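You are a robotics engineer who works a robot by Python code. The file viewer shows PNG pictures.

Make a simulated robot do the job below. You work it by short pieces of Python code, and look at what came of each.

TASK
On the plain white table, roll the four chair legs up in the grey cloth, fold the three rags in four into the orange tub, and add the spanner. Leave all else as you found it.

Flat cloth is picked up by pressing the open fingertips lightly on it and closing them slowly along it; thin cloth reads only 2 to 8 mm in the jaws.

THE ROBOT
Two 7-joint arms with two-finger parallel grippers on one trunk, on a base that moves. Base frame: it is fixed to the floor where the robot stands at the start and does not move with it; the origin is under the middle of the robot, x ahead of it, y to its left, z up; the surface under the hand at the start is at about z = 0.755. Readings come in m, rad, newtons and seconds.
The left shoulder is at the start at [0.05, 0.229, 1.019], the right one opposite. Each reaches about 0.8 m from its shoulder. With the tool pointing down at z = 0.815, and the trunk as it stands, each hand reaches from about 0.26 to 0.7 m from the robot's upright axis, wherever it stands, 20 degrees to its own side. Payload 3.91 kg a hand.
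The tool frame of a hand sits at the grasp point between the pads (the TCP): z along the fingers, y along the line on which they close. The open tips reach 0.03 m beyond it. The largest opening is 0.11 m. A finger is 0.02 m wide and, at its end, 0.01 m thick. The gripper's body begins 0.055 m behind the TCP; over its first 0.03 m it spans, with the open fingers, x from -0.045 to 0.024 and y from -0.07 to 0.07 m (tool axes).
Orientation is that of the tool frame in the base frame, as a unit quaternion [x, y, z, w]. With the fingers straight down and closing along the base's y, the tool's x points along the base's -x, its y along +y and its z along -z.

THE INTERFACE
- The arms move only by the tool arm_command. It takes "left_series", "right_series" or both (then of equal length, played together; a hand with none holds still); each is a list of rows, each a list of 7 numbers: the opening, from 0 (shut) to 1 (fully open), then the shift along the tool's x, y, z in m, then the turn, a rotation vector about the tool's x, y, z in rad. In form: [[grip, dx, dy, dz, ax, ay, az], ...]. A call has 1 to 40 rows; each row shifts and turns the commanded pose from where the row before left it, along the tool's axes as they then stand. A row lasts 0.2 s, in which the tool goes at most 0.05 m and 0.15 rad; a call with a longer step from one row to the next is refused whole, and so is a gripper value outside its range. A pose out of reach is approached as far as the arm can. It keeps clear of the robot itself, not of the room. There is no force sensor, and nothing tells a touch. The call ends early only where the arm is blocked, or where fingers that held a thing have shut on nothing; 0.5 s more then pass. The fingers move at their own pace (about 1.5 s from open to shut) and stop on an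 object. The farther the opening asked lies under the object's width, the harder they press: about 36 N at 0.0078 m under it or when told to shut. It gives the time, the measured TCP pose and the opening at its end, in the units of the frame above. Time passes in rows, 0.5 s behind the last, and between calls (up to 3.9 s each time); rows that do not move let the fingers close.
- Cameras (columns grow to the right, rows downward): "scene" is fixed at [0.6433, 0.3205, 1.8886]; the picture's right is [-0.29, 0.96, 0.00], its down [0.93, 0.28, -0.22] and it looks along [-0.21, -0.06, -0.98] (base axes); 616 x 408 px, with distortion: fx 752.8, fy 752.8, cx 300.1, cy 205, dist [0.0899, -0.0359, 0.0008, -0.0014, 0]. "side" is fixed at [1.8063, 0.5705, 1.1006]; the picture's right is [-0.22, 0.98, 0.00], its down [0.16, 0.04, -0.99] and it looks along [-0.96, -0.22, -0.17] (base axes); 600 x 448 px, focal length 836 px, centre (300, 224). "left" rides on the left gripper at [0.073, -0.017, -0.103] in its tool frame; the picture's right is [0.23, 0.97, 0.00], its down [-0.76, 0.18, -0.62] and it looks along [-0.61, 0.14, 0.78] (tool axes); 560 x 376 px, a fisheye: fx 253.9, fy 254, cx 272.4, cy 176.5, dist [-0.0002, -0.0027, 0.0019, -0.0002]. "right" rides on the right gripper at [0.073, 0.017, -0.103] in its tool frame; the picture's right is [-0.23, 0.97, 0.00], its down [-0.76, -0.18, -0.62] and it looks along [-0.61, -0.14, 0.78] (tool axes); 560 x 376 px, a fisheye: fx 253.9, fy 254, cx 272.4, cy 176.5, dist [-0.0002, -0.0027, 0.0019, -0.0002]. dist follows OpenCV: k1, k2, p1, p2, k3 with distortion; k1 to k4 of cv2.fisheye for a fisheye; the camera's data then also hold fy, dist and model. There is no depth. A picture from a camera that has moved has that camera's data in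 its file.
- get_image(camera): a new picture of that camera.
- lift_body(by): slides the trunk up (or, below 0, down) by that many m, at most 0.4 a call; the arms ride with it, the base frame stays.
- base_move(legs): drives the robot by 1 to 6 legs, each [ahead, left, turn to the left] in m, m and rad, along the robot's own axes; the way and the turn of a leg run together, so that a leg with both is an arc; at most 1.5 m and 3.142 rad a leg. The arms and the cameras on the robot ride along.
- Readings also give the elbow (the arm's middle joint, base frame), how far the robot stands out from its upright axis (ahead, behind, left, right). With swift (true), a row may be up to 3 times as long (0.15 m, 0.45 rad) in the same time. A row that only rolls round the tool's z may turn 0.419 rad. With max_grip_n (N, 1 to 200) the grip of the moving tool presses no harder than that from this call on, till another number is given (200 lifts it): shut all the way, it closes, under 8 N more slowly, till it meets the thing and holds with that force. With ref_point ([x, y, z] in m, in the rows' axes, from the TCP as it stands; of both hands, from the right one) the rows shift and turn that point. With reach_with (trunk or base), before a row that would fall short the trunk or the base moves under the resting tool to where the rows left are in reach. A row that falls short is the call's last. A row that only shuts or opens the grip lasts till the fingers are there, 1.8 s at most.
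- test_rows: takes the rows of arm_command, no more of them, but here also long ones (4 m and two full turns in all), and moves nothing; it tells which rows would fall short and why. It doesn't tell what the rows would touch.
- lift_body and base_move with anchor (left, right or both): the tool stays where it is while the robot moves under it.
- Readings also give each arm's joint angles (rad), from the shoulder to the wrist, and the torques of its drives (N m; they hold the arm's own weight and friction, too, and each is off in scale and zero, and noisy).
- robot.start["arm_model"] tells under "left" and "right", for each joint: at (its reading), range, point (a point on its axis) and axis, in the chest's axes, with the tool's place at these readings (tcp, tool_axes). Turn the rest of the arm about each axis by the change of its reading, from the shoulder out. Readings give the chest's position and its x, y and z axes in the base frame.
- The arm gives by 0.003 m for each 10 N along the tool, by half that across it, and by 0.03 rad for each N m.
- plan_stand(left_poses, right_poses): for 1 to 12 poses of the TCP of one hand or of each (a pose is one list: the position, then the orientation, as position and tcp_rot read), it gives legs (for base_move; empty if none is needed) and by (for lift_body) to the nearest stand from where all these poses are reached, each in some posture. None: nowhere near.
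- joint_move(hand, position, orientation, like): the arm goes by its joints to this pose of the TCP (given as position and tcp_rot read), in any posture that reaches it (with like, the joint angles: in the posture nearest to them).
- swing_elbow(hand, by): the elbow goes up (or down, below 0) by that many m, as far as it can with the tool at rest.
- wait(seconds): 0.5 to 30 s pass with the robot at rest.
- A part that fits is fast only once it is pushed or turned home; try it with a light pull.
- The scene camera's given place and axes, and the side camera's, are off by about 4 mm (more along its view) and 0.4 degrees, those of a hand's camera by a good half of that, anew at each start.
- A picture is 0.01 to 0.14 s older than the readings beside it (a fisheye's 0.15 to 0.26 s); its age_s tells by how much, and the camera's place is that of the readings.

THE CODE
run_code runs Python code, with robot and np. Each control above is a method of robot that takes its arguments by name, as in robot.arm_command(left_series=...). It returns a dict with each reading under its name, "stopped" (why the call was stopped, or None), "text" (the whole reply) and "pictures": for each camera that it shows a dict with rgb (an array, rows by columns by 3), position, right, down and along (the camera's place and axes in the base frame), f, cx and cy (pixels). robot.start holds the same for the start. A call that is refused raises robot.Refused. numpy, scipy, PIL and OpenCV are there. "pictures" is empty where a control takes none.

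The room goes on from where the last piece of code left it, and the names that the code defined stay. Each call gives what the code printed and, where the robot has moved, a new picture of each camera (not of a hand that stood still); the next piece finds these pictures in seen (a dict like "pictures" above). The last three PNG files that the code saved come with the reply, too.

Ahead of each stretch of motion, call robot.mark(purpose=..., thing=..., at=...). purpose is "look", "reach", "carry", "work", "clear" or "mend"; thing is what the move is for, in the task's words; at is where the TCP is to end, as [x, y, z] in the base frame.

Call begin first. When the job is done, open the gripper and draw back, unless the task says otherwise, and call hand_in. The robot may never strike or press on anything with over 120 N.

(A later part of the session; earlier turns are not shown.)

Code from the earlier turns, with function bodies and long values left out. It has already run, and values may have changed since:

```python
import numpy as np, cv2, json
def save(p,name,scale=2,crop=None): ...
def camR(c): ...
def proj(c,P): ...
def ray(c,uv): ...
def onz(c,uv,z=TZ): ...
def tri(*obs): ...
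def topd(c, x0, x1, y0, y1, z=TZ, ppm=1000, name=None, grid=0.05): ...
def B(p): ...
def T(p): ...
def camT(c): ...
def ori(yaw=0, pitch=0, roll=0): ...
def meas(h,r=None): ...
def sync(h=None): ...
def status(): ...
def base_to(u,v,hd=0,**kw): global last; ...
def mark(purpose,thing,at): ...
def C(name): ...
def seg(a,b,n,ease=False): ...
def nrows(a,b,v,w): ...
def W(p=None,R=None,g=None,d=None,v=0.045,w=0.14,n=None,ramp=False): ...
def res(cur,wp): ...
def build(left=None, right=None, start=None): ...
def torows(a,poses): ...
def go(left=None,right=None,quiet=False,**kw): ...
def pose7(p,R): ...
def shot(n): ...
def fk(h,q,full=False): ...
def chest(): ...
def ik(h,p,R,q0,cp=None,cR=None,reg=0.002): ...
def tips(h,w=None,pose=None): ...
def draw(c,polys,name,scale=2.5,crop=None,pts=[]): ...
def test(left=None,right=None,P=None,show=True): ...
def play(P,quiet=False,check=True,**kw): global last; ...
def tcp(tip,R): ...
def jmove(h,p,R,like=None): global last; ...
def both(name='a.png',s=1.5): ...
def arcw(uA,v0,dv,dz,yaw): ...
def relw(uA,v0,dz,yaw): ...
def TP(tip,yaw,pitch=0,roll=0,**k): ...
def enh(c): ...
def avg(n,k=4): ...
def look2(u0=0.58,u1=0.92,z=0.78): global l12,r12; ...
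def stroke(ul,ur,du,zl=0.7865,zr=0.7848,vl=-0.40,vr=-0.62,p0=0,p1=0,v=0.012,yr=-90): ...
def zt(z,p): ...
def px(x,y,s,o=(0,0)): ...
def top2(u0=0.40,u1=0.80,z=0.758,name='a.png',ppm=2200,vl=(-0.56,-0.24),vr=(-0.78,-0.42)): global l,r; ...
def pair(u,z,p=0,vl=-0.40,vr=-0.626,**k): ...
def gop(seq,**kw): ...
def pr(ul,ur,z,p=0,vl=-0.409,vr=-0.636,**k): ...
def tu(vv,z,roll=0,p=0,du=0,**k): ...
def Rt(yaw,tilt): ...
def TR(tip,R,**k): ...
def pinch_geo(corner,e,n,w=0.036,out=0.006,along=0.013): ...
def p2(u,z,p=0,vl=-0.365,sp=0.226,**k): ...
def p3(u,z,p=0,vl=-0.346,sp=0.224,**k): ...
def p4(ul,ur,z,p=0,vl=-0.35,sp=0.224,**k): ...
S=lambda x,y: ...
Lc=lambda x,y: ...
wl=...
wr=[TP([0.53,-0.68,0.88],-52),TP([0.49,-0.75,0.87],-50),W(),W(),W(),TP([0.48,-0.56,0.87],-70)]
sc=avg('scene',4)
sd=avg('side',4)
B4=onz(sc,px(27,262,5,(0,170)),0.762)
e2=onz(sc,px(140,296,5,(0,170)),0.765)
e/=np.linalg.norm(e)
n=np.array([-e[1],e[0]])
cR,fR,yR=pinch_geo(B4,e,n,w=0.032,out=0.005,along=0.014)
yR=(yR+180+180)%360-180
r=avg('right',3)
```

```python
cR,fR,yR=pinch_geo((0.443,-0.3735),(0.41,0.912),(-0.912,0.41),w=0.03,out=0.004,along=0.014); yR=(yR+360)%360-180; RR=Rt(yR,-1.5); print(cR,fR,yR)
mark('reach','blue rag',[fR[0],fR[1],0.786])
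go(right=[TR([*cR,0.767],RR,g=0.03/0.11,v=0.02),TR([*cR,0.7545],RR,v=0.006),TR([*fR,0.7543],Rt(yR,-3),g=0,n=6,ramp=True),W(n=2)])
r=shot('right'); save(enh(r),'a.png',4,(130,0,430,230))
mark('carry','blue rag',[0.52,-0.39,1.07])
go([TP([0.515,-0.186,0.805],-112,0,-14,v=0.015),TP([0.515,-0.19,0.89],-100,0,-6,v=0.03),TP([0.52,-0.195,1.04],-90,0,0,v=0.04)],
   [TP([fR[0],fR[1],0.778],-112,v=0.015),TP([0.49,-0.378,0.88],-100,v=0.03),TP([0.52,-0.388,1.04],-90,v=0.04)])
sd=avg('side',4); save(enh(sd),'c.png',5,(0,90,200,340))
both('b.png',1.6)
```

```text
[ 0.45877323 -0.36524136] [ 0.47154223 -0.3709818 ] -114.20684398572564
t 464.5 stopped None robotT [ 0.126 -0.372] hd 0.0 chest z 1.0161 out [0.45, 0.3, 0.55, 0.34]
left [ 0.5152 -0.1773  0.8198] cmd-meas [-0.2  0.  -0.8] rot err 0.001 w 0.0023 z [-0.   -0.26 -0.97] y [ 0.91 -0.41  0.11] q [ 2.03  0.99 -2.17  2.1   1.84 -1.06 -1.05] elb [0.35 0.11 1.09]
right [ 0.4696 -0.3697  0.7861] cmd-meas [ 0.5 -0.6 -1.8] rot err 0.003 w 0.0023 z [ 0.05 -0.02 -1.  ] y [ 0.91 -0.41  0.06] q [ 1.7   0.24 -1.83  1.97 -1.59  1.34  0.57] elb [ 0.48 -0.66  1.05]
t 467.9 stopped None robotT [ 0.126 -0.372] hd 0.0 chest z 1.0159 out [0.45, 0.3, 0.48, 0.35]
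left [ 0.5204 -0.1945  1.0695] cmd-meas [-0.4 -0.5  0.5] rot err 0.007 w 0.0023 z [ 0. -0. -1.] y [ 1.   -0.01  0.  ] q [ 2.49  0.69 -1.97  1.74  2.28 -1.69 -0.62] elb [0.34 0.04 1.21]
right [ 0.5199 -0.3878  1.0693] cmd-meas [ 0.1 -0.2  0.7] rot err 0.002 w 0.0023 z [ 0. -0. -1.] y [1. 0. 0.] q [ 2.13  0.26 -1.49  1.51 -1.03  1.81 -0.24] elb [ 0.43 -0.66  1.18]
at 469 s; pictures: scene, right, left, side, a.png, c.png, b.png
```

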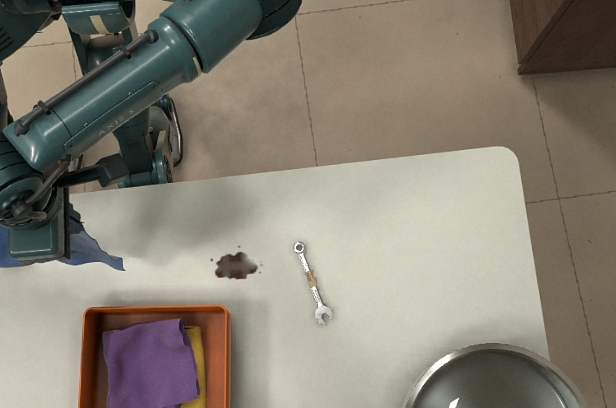

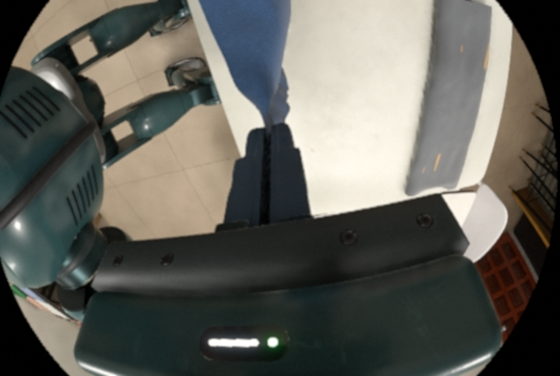

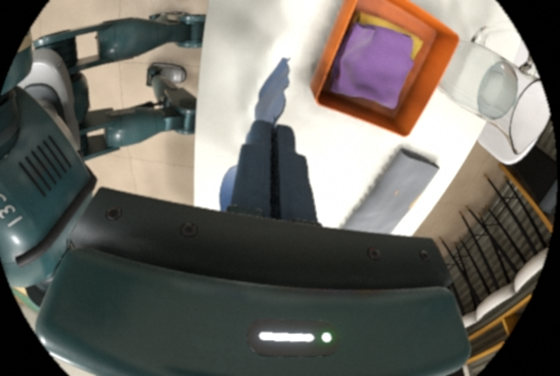

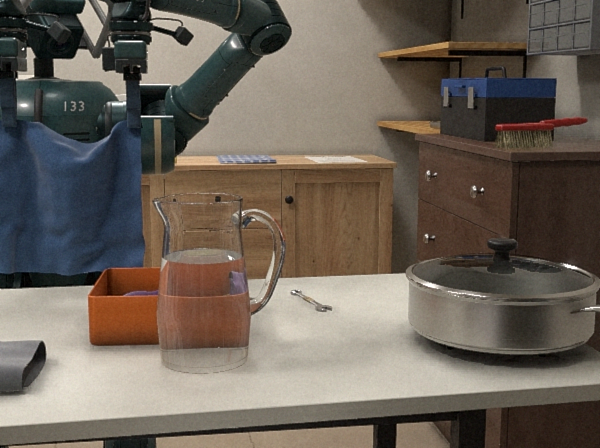

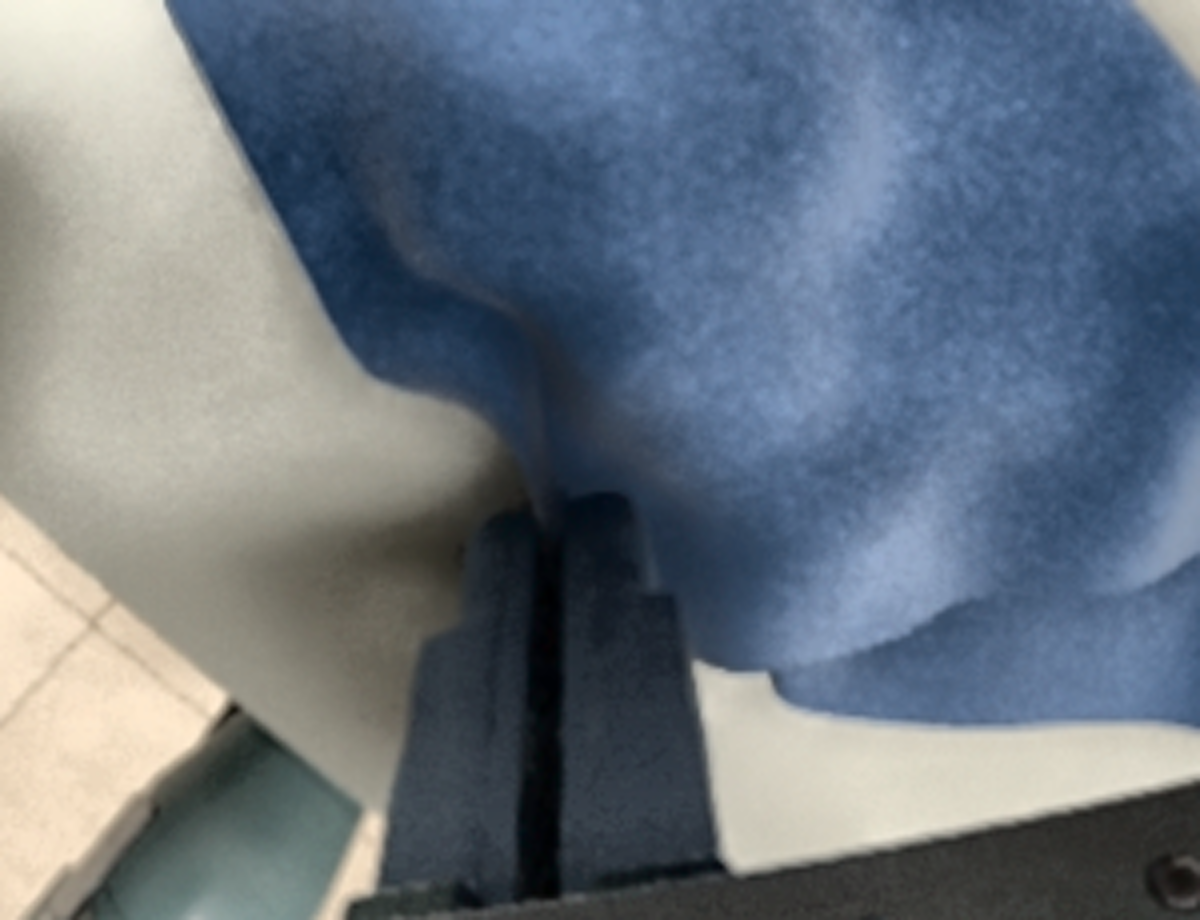

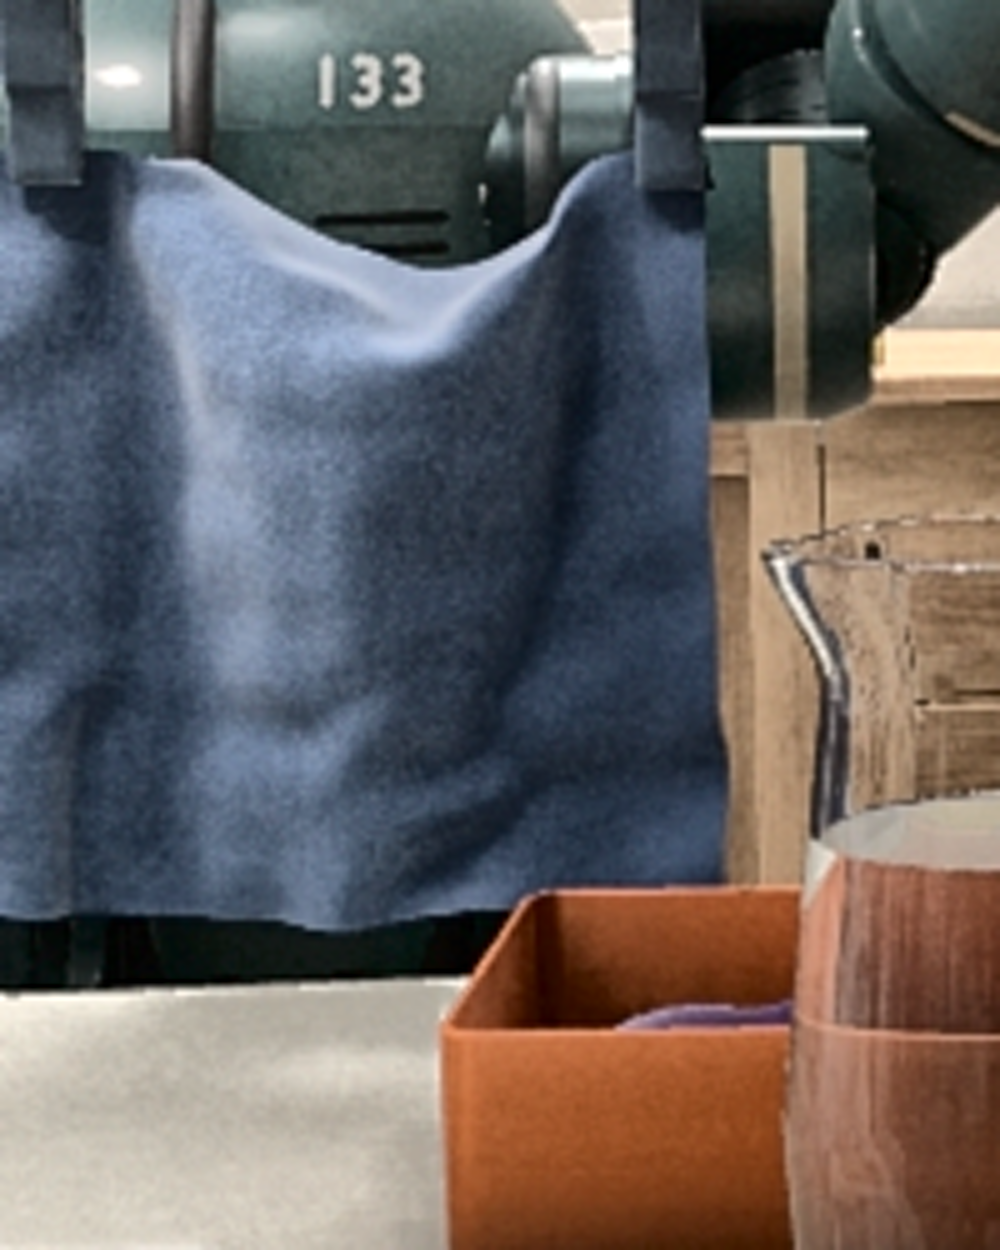

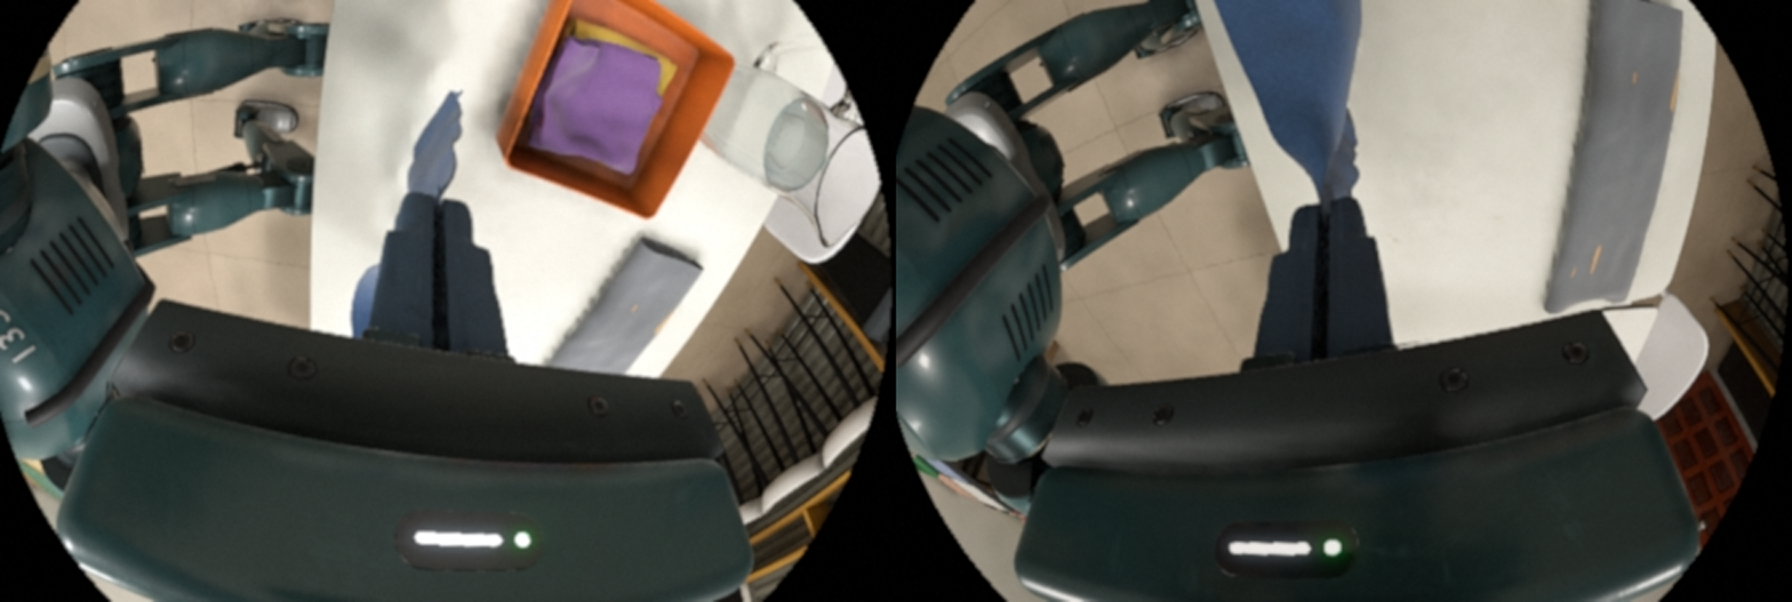

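```python
def onu(c,uv,u0):
    a=onz(c,uv,0.9); b=onz(c,uv,0.8); t=(u0-a[0])/(b[0]-a[0]); return a+t*(b-a)
for nm,p in (('tipL',(668,190)),('tipR',(45,183)),('botL',(725,880)),('bot',(100,915)),('bot2',(400,922))): print(nm,onu(sd,px(*p,5,(0,90)),0.525).round(3))
mark('carry','blue rag',[0.61,-0.355,1.06])
gop([p2(0.535,1.045,vl=-0.275,sp=0.208,v=0.035),p2(0.60,1.035,2,vl=-0.35,sp=0.218,v=0.03)])
sd=avg('side',3); save(enh(sd),'c.png',5,(0,90,120,340))
both('b.png',1.6)
```

```text
tipL [ 0.525 -0.202  1.031]
tipR [ 0.525 -0.391  1.035]
botL [ 0.525 -0.191  0.806]
bot [ 0.525 -0.387  0.803]
bot2 [ 0.525 -0.295  0.797]
t 470.9 stopped None robotT [ 0.126 -0.372] hd 0.0 chest z 1.0166 out [0.52, 0.3, 0.33, 0.46]
left [ 0.5984 -0.3505  1.065 ] cmd-meas [ 0.6  0.5 -0. ] rot err 0.004 w 0.0023 z [ 0.04  0.   -1.  ] y [ 1.   -0.    0.04] q [ 2.31  0.16 -1.92  1.24  2.29 -1.62 -0.6 ] elb [ 0.41 -0.11  1.22]
right [ 0.599  -0.5682  1.0647] cmd-meas [-0.1  0.2  0.3] rot err 0.004 w 0.0023 z [ 0.03 -0.   -1.  ] y [1.   0.   0.03] q [ 2.15  0.64 -1.67  1.46 -1.15  1.85 -0.72] elb [ 0.39 -0.77  1.16]
at 472 s; pictures: scene, right, left, side, c.png, b.png
```

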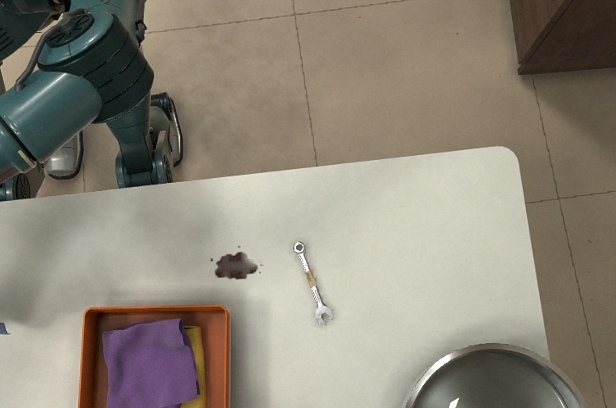

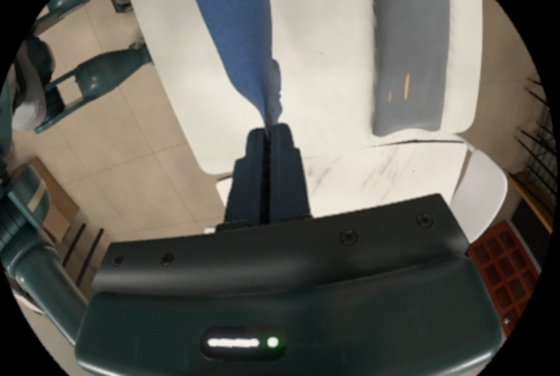

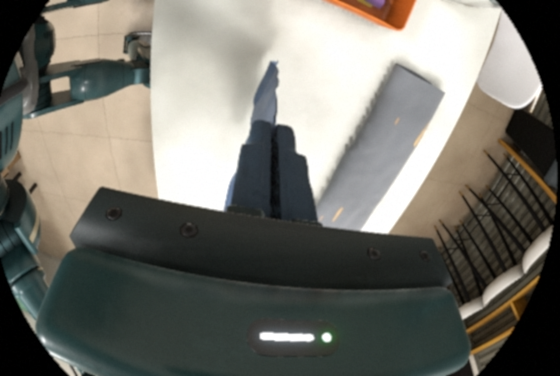

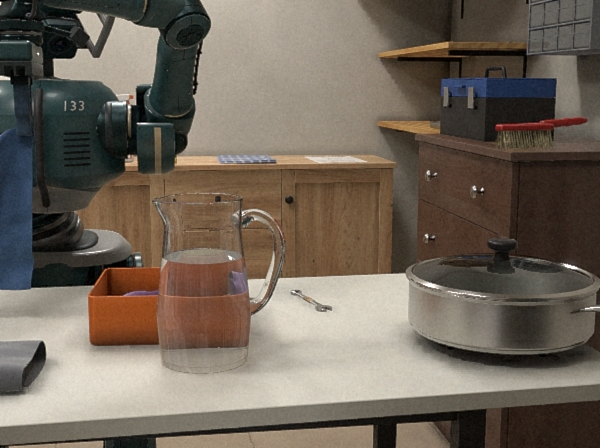

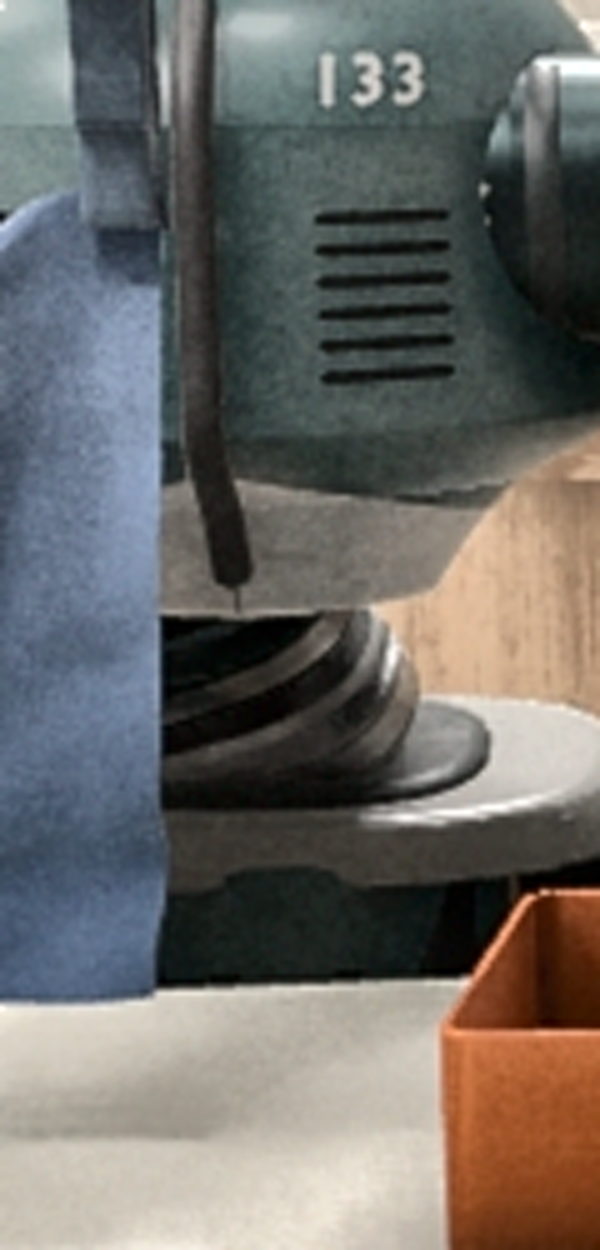

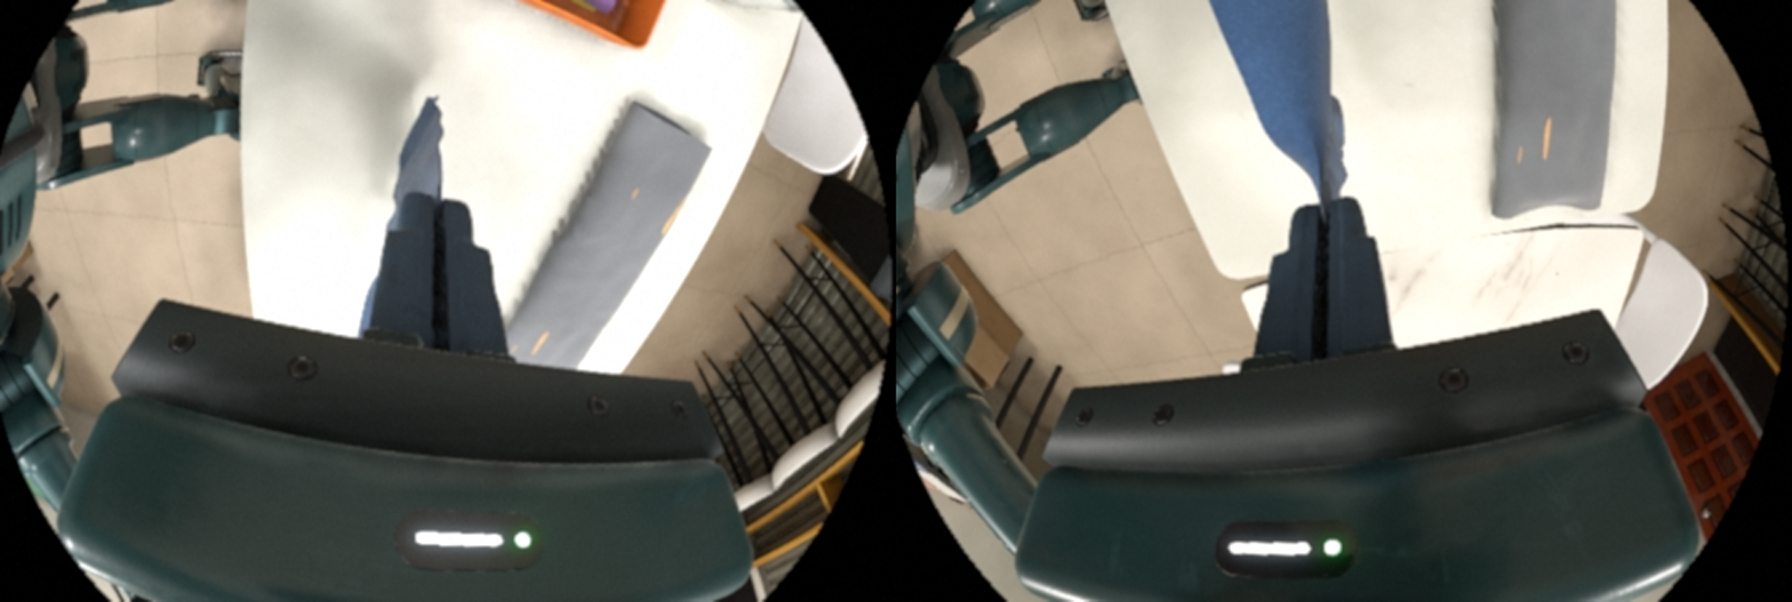

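```python
mark('work','blue rag',[0.44,-0.36,0.86])
k=dict(vl=-0.36,sp=0.228)
gop([p2(0.648,1.008,3,v=0.02,**k),p2(0.642,0.985,2,v=0.015,**k),p2(0.553,0.905,0,v=0.025,**k),p2(0.44,0.828,0,v=0.025,**k)])
top2(0.40,0.70,vl=(-0.56,-0.28),vr=(-0.70,-0.48),ppm=3000)
l,r=both('b.png',1.6)
```

```text
t 475.4 stopped None robotT [ 0.126 -0.372] hd 0.0 chest z 1.0155 out [0.37, 0.3, 0.34, 0.56]
left [ 0.4399 -0.3592  0.858 ] cmd-meas [ 0.1 -0.8  0. ] rot err 0.004 w 0.0023 z [ 0.  0. -1.] y [ 1. -0.  0.] q [ 2.26  0.19 -2.08  2.09  2.07 -1.    0.  ] elb [ 0.42 -0.1   1.2 ]
right [ 0.4399 -0.5879  0.8579] cmd-meas [ 0.1 -0.1  0.1] rot err 0.001 w 0.0023 z [ 0.  0. -1.] y [1. 0. 0.] q [ 1.94  1.09 -1.84  2.38 -1.41  1.49 -0.31] elb [ 0.33 -0.87  1.07]
at 475 s; pictures: scene, right, left, side, a.png, b.png
```

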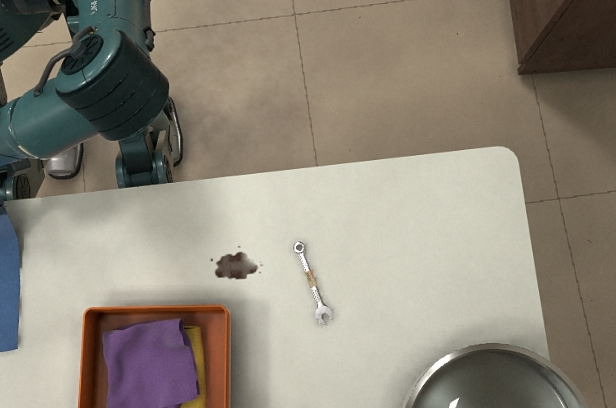

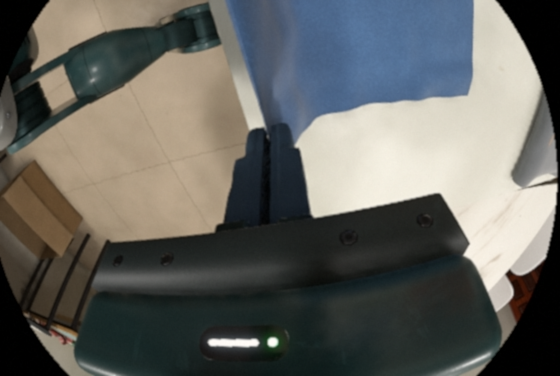

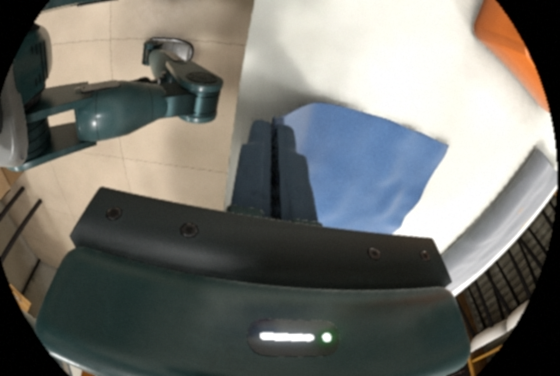

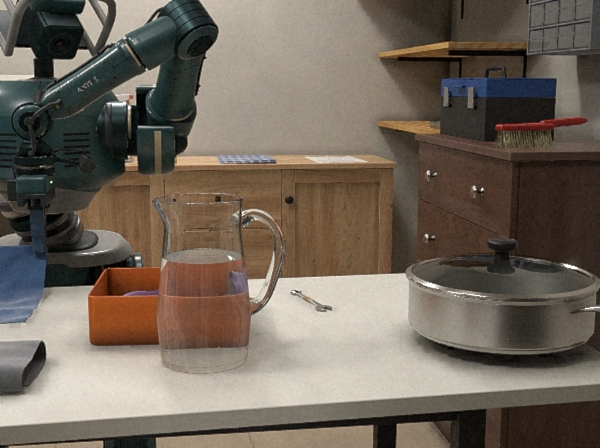

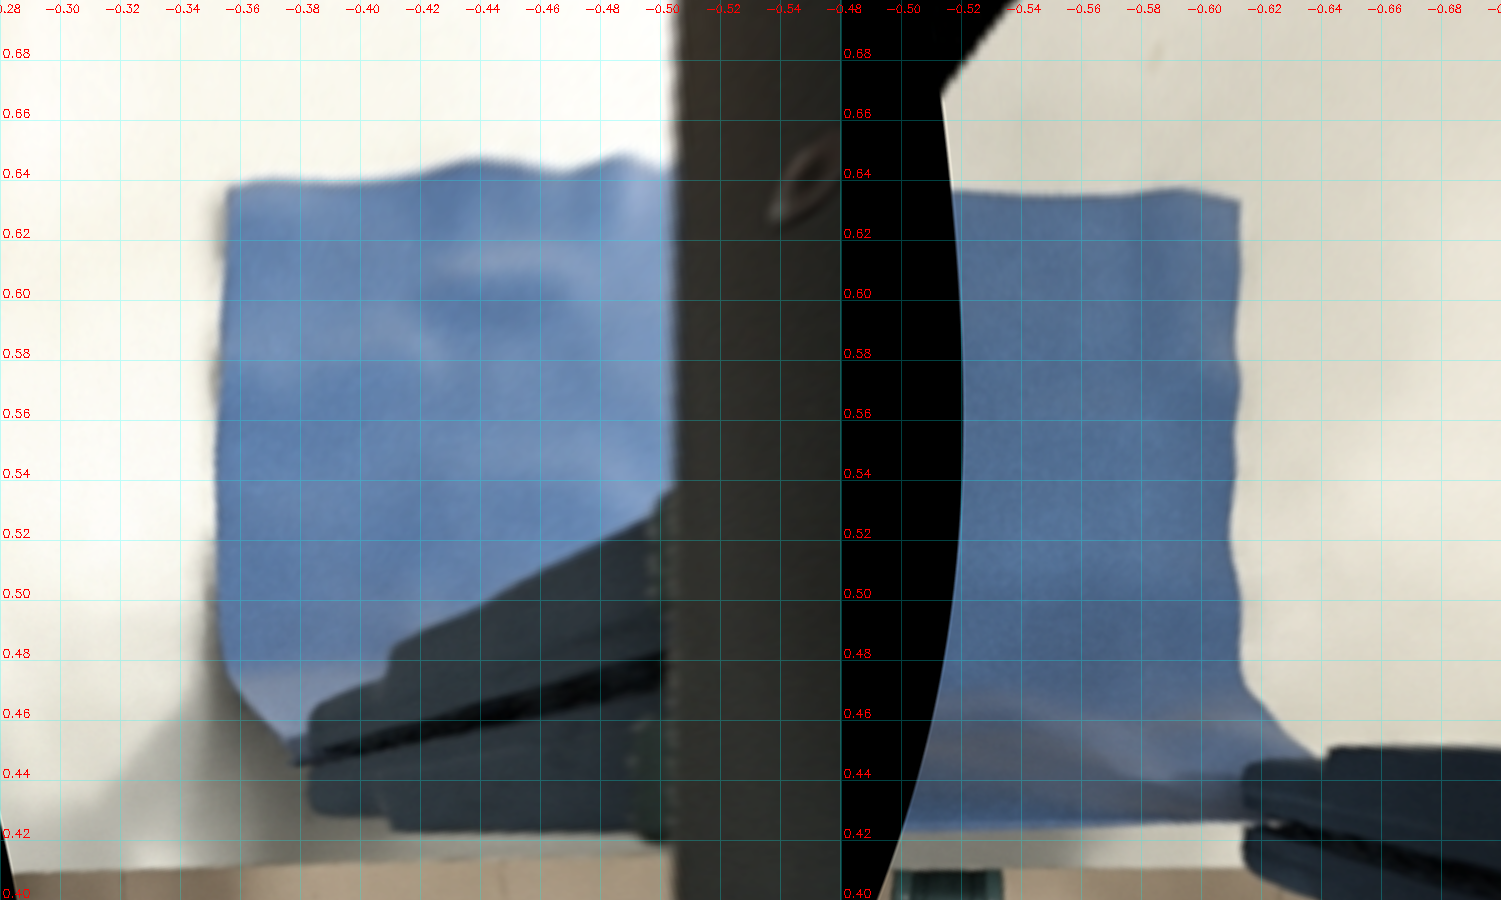

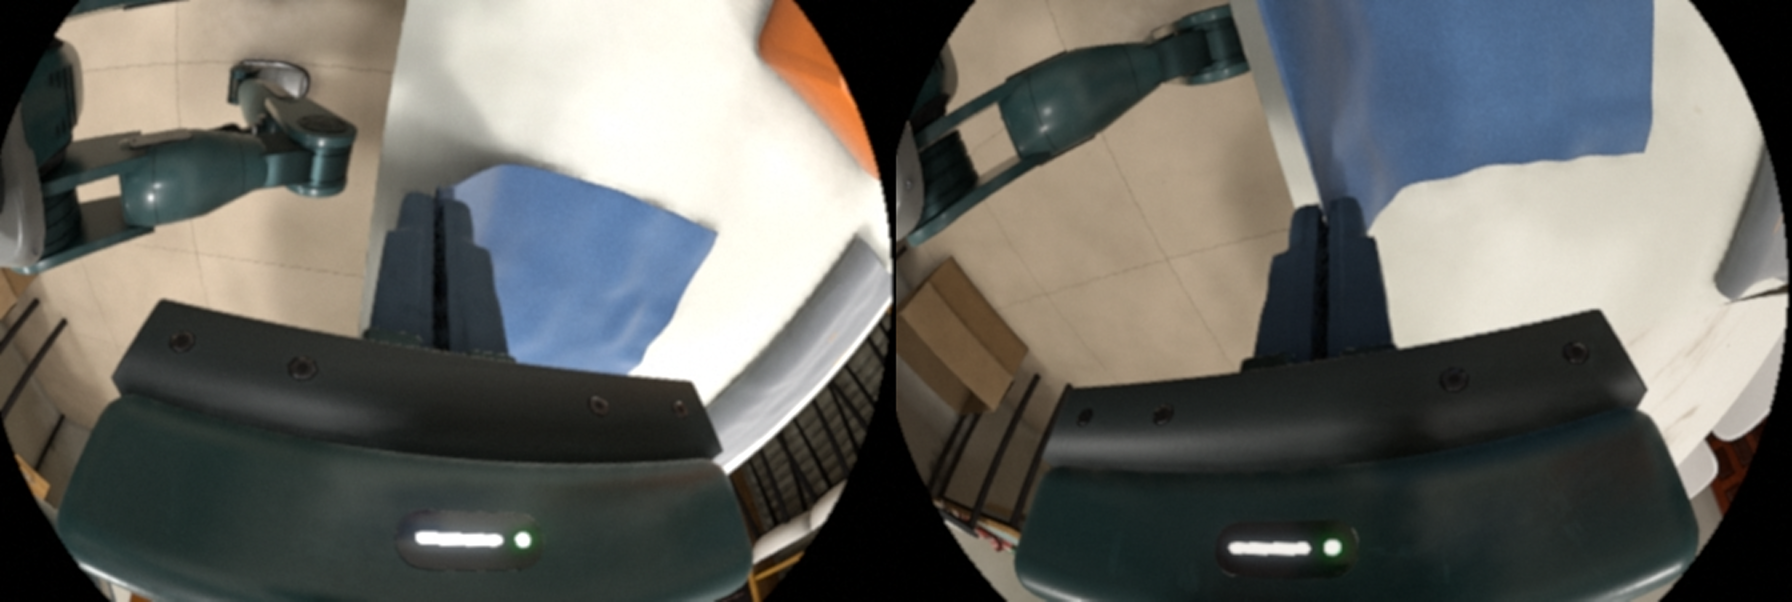

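```python
mark('work','blue rag',[0.627,-0.367,0.80])
gop([p2(0.478,0.848,-3,vl=-0.363,sp=0.228,v=0.025),p2(0.537,0.846,-9,vl=-0.366,sp=0.228,v=0.025),p2(0.588,0.81,-15,vl=-0.367,sp=0.228,v=0.022),p2(0.617,0.771,-20,vl=-0.367,sp=0.228,v=0.015)])
top2(0.46,0.70,vl=(-0.52,-0.30),vr=(-0.70,-0.48),ppm=3400,name='c.png')
both('b.png',1.6)
save(enh(avg('side',3)),'a.png',10,(0,260,80,335))
```

```text
t 478.3 stopped None robotT [ 0.126 -0.372] hd 0.0 chest z 1.0154 out [0.62, 0.3, 0.3, 0.45]
left [ 0.627  -0.3674  0.7989] cmd-meas [0.3 0.4 0.3] rot err 0.006 w 0.0023 z [-0.34  0.   -0.94] y [ 0.94 -0.   -0.34] q [ 1.74 -0.01 -2.08  0.94  2.27 -1.52 -0.78] elb [ 0.48 -0.16  1.06]
right [ 0.6271 -0.5945  0.7993] cmd-meas [ 0.2 -0.5 -0.1] rot err 0.004 w 0.0023 z [-0.34 -0.   -0.94] y [ 0.94  0.   -0.34] q [ 1.67  0.58 -1.86  1.26 -1.21  1.65 -0.94] elb [ 0.45 -0.76  1.03]
at 480 s; pictures: scene, right, left, side, c.png, b.png, a.png
```

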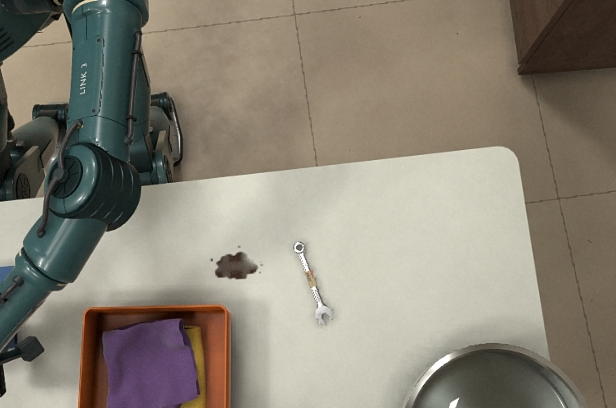

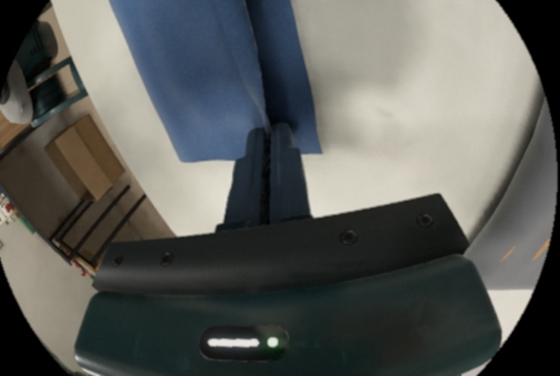

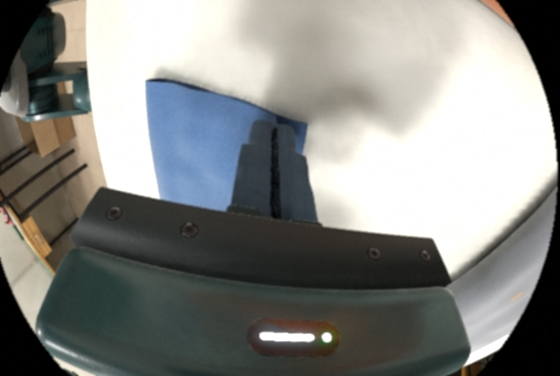

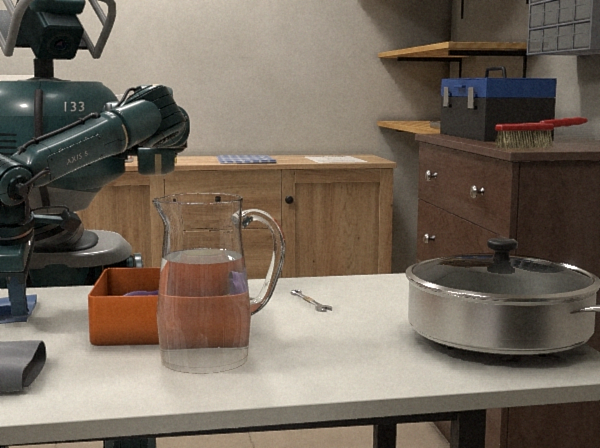

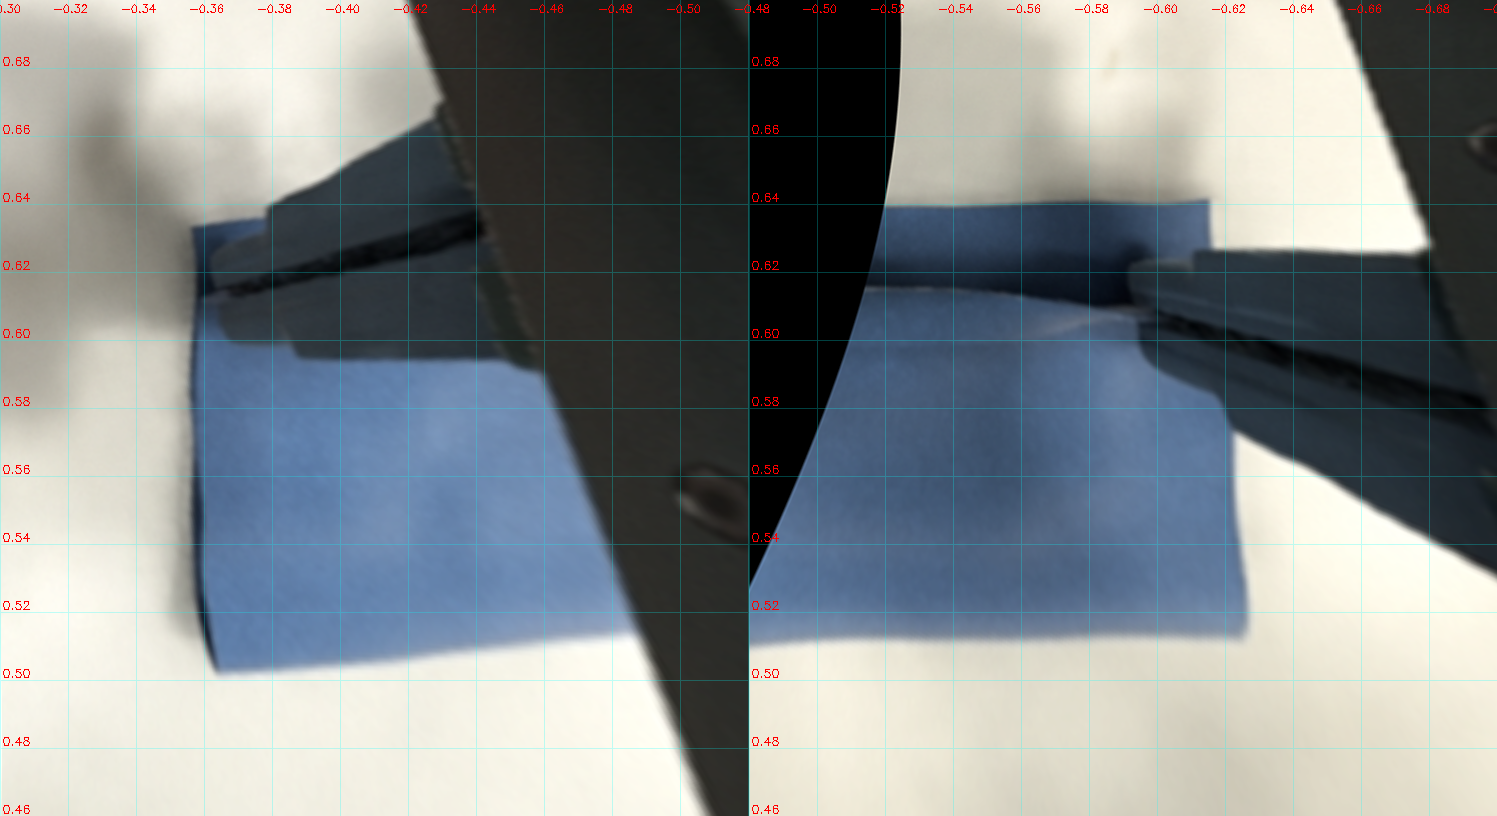

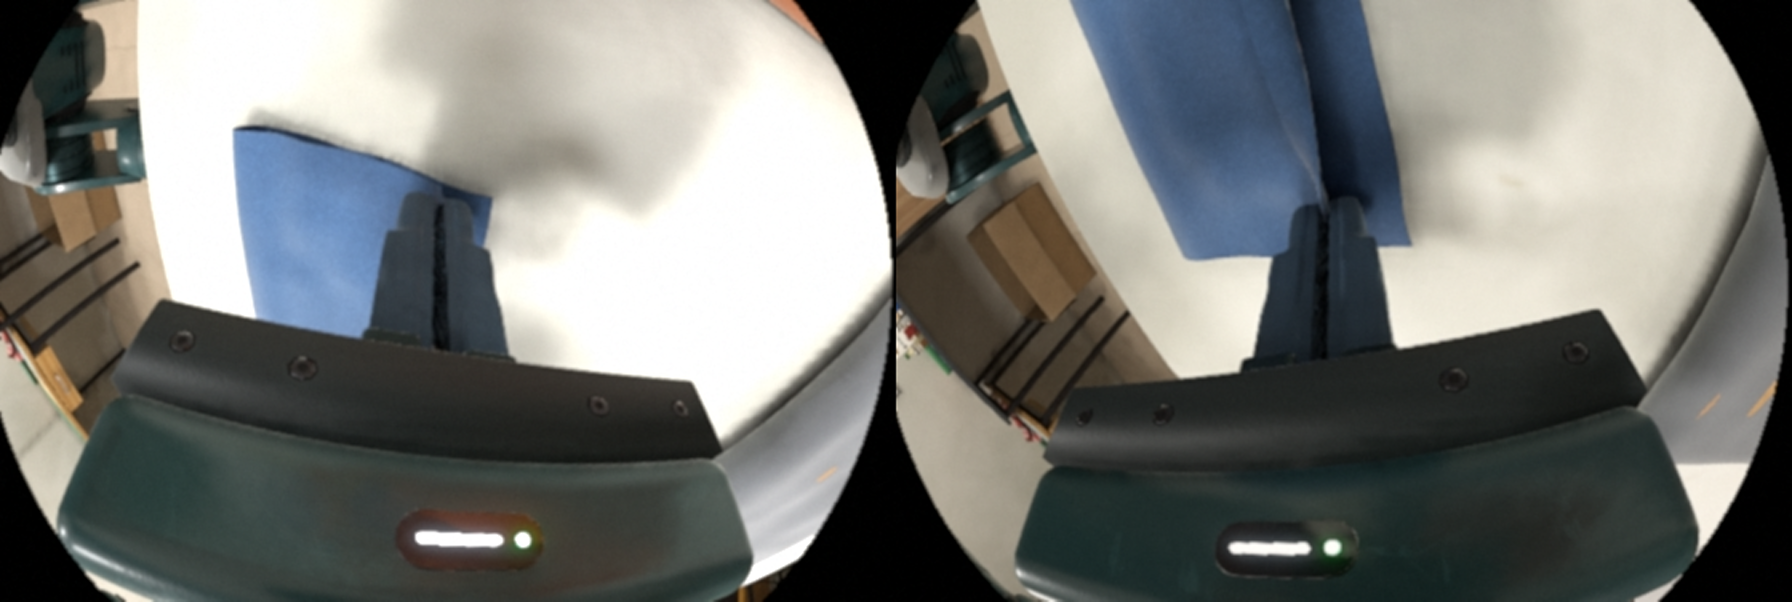

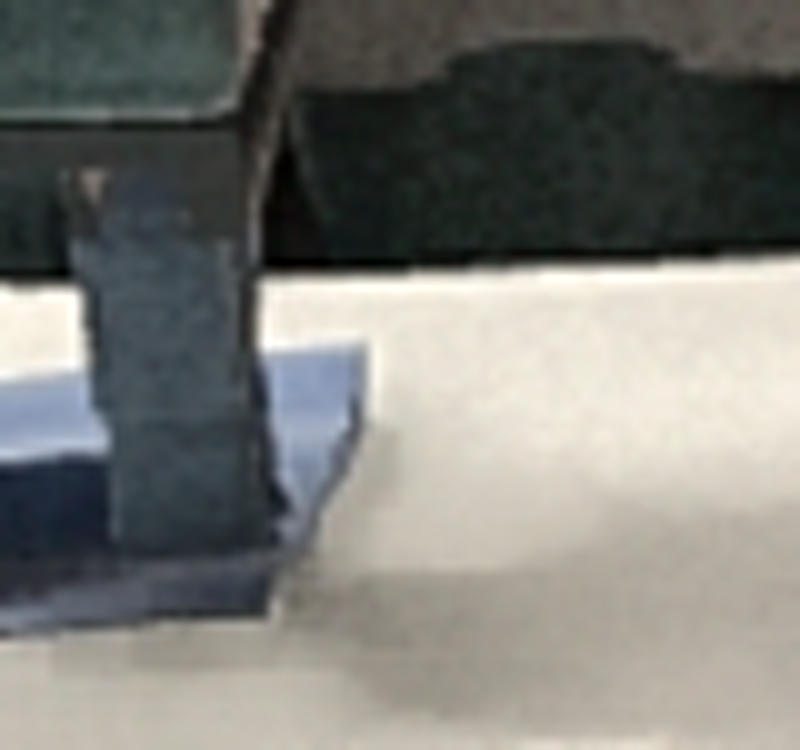

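```python
mark('clear','blue rag',[0.60,-0.25,0.92])
k=dict(vl=-0.367,sp=0.228)
gop([p2(0.620,0.769,-20,v=0.01,**k),p2(0.636,0.7685,-11,g=0.32,n=3,ramp=True,**k),p2(0.671,0.7675,0,v=0.012,**k),p2(0.672,0.79,0,v=0.025,**k)],quiet=True)
mark('reach','blue rag',[0.575,-0.60,0.83])
go([TP([0.63,-0.34,0.86],-75,v=0.04),TP([0.56,-0.24,0.89],-35,v=0.04),TP([0.53,-0.16,0.89],-20,v=0.04)],
   [TP([0.64,-0.60,0.83],-70,v=0.04),TP([0.59,-0.60,0.83],-30,g=0.04/0.11,v=0.04),TP([0.575,-0.60,0.80],0,0,2,v=0.03)])
top2(0.46,0.70,z=0.76,vl=(-0.60,-0.30),vr=(-0.68,-0.38),ppm=2800)
l,r=both('b.png',1.6)
save(enh(avg('side',3)),'c.png',10,(0,260,80,335))
```

```text
t 484.8 stopped None robotT [ 0.126 -0.372] hd 0.0 chest z 1.0164 out [0.49, 0.3, 0.52, 0.53]
left [ 0.5301 -0.1596  0.9196] cmd-meas [-0.1 -0.4  0.4] rot err 0.005 w 0.0351 z [ 0. -0. -1.] y [ 0.34  0.94 -0.  ] q [ 2.33  0.83 -2.19  2.    2.01 -1.37  0.62] elb [0.35 0.07 1.16]
right [ 0.5746 -0.6014  0.8299] cmd-meas [0.4 0.3 0.1] rot err 0.005 w 0.0401 z [ 0.    0.03 -1.  ] y [-0.    1.    0.03] q [ 1.78  0.91 -1.83  1.86 -1.45  1.42 -2.22] elb [ 0.38 -0.83  1.06]
at 485 s; pictures: scene, right, left, side, a.png, b.png, c.png
```

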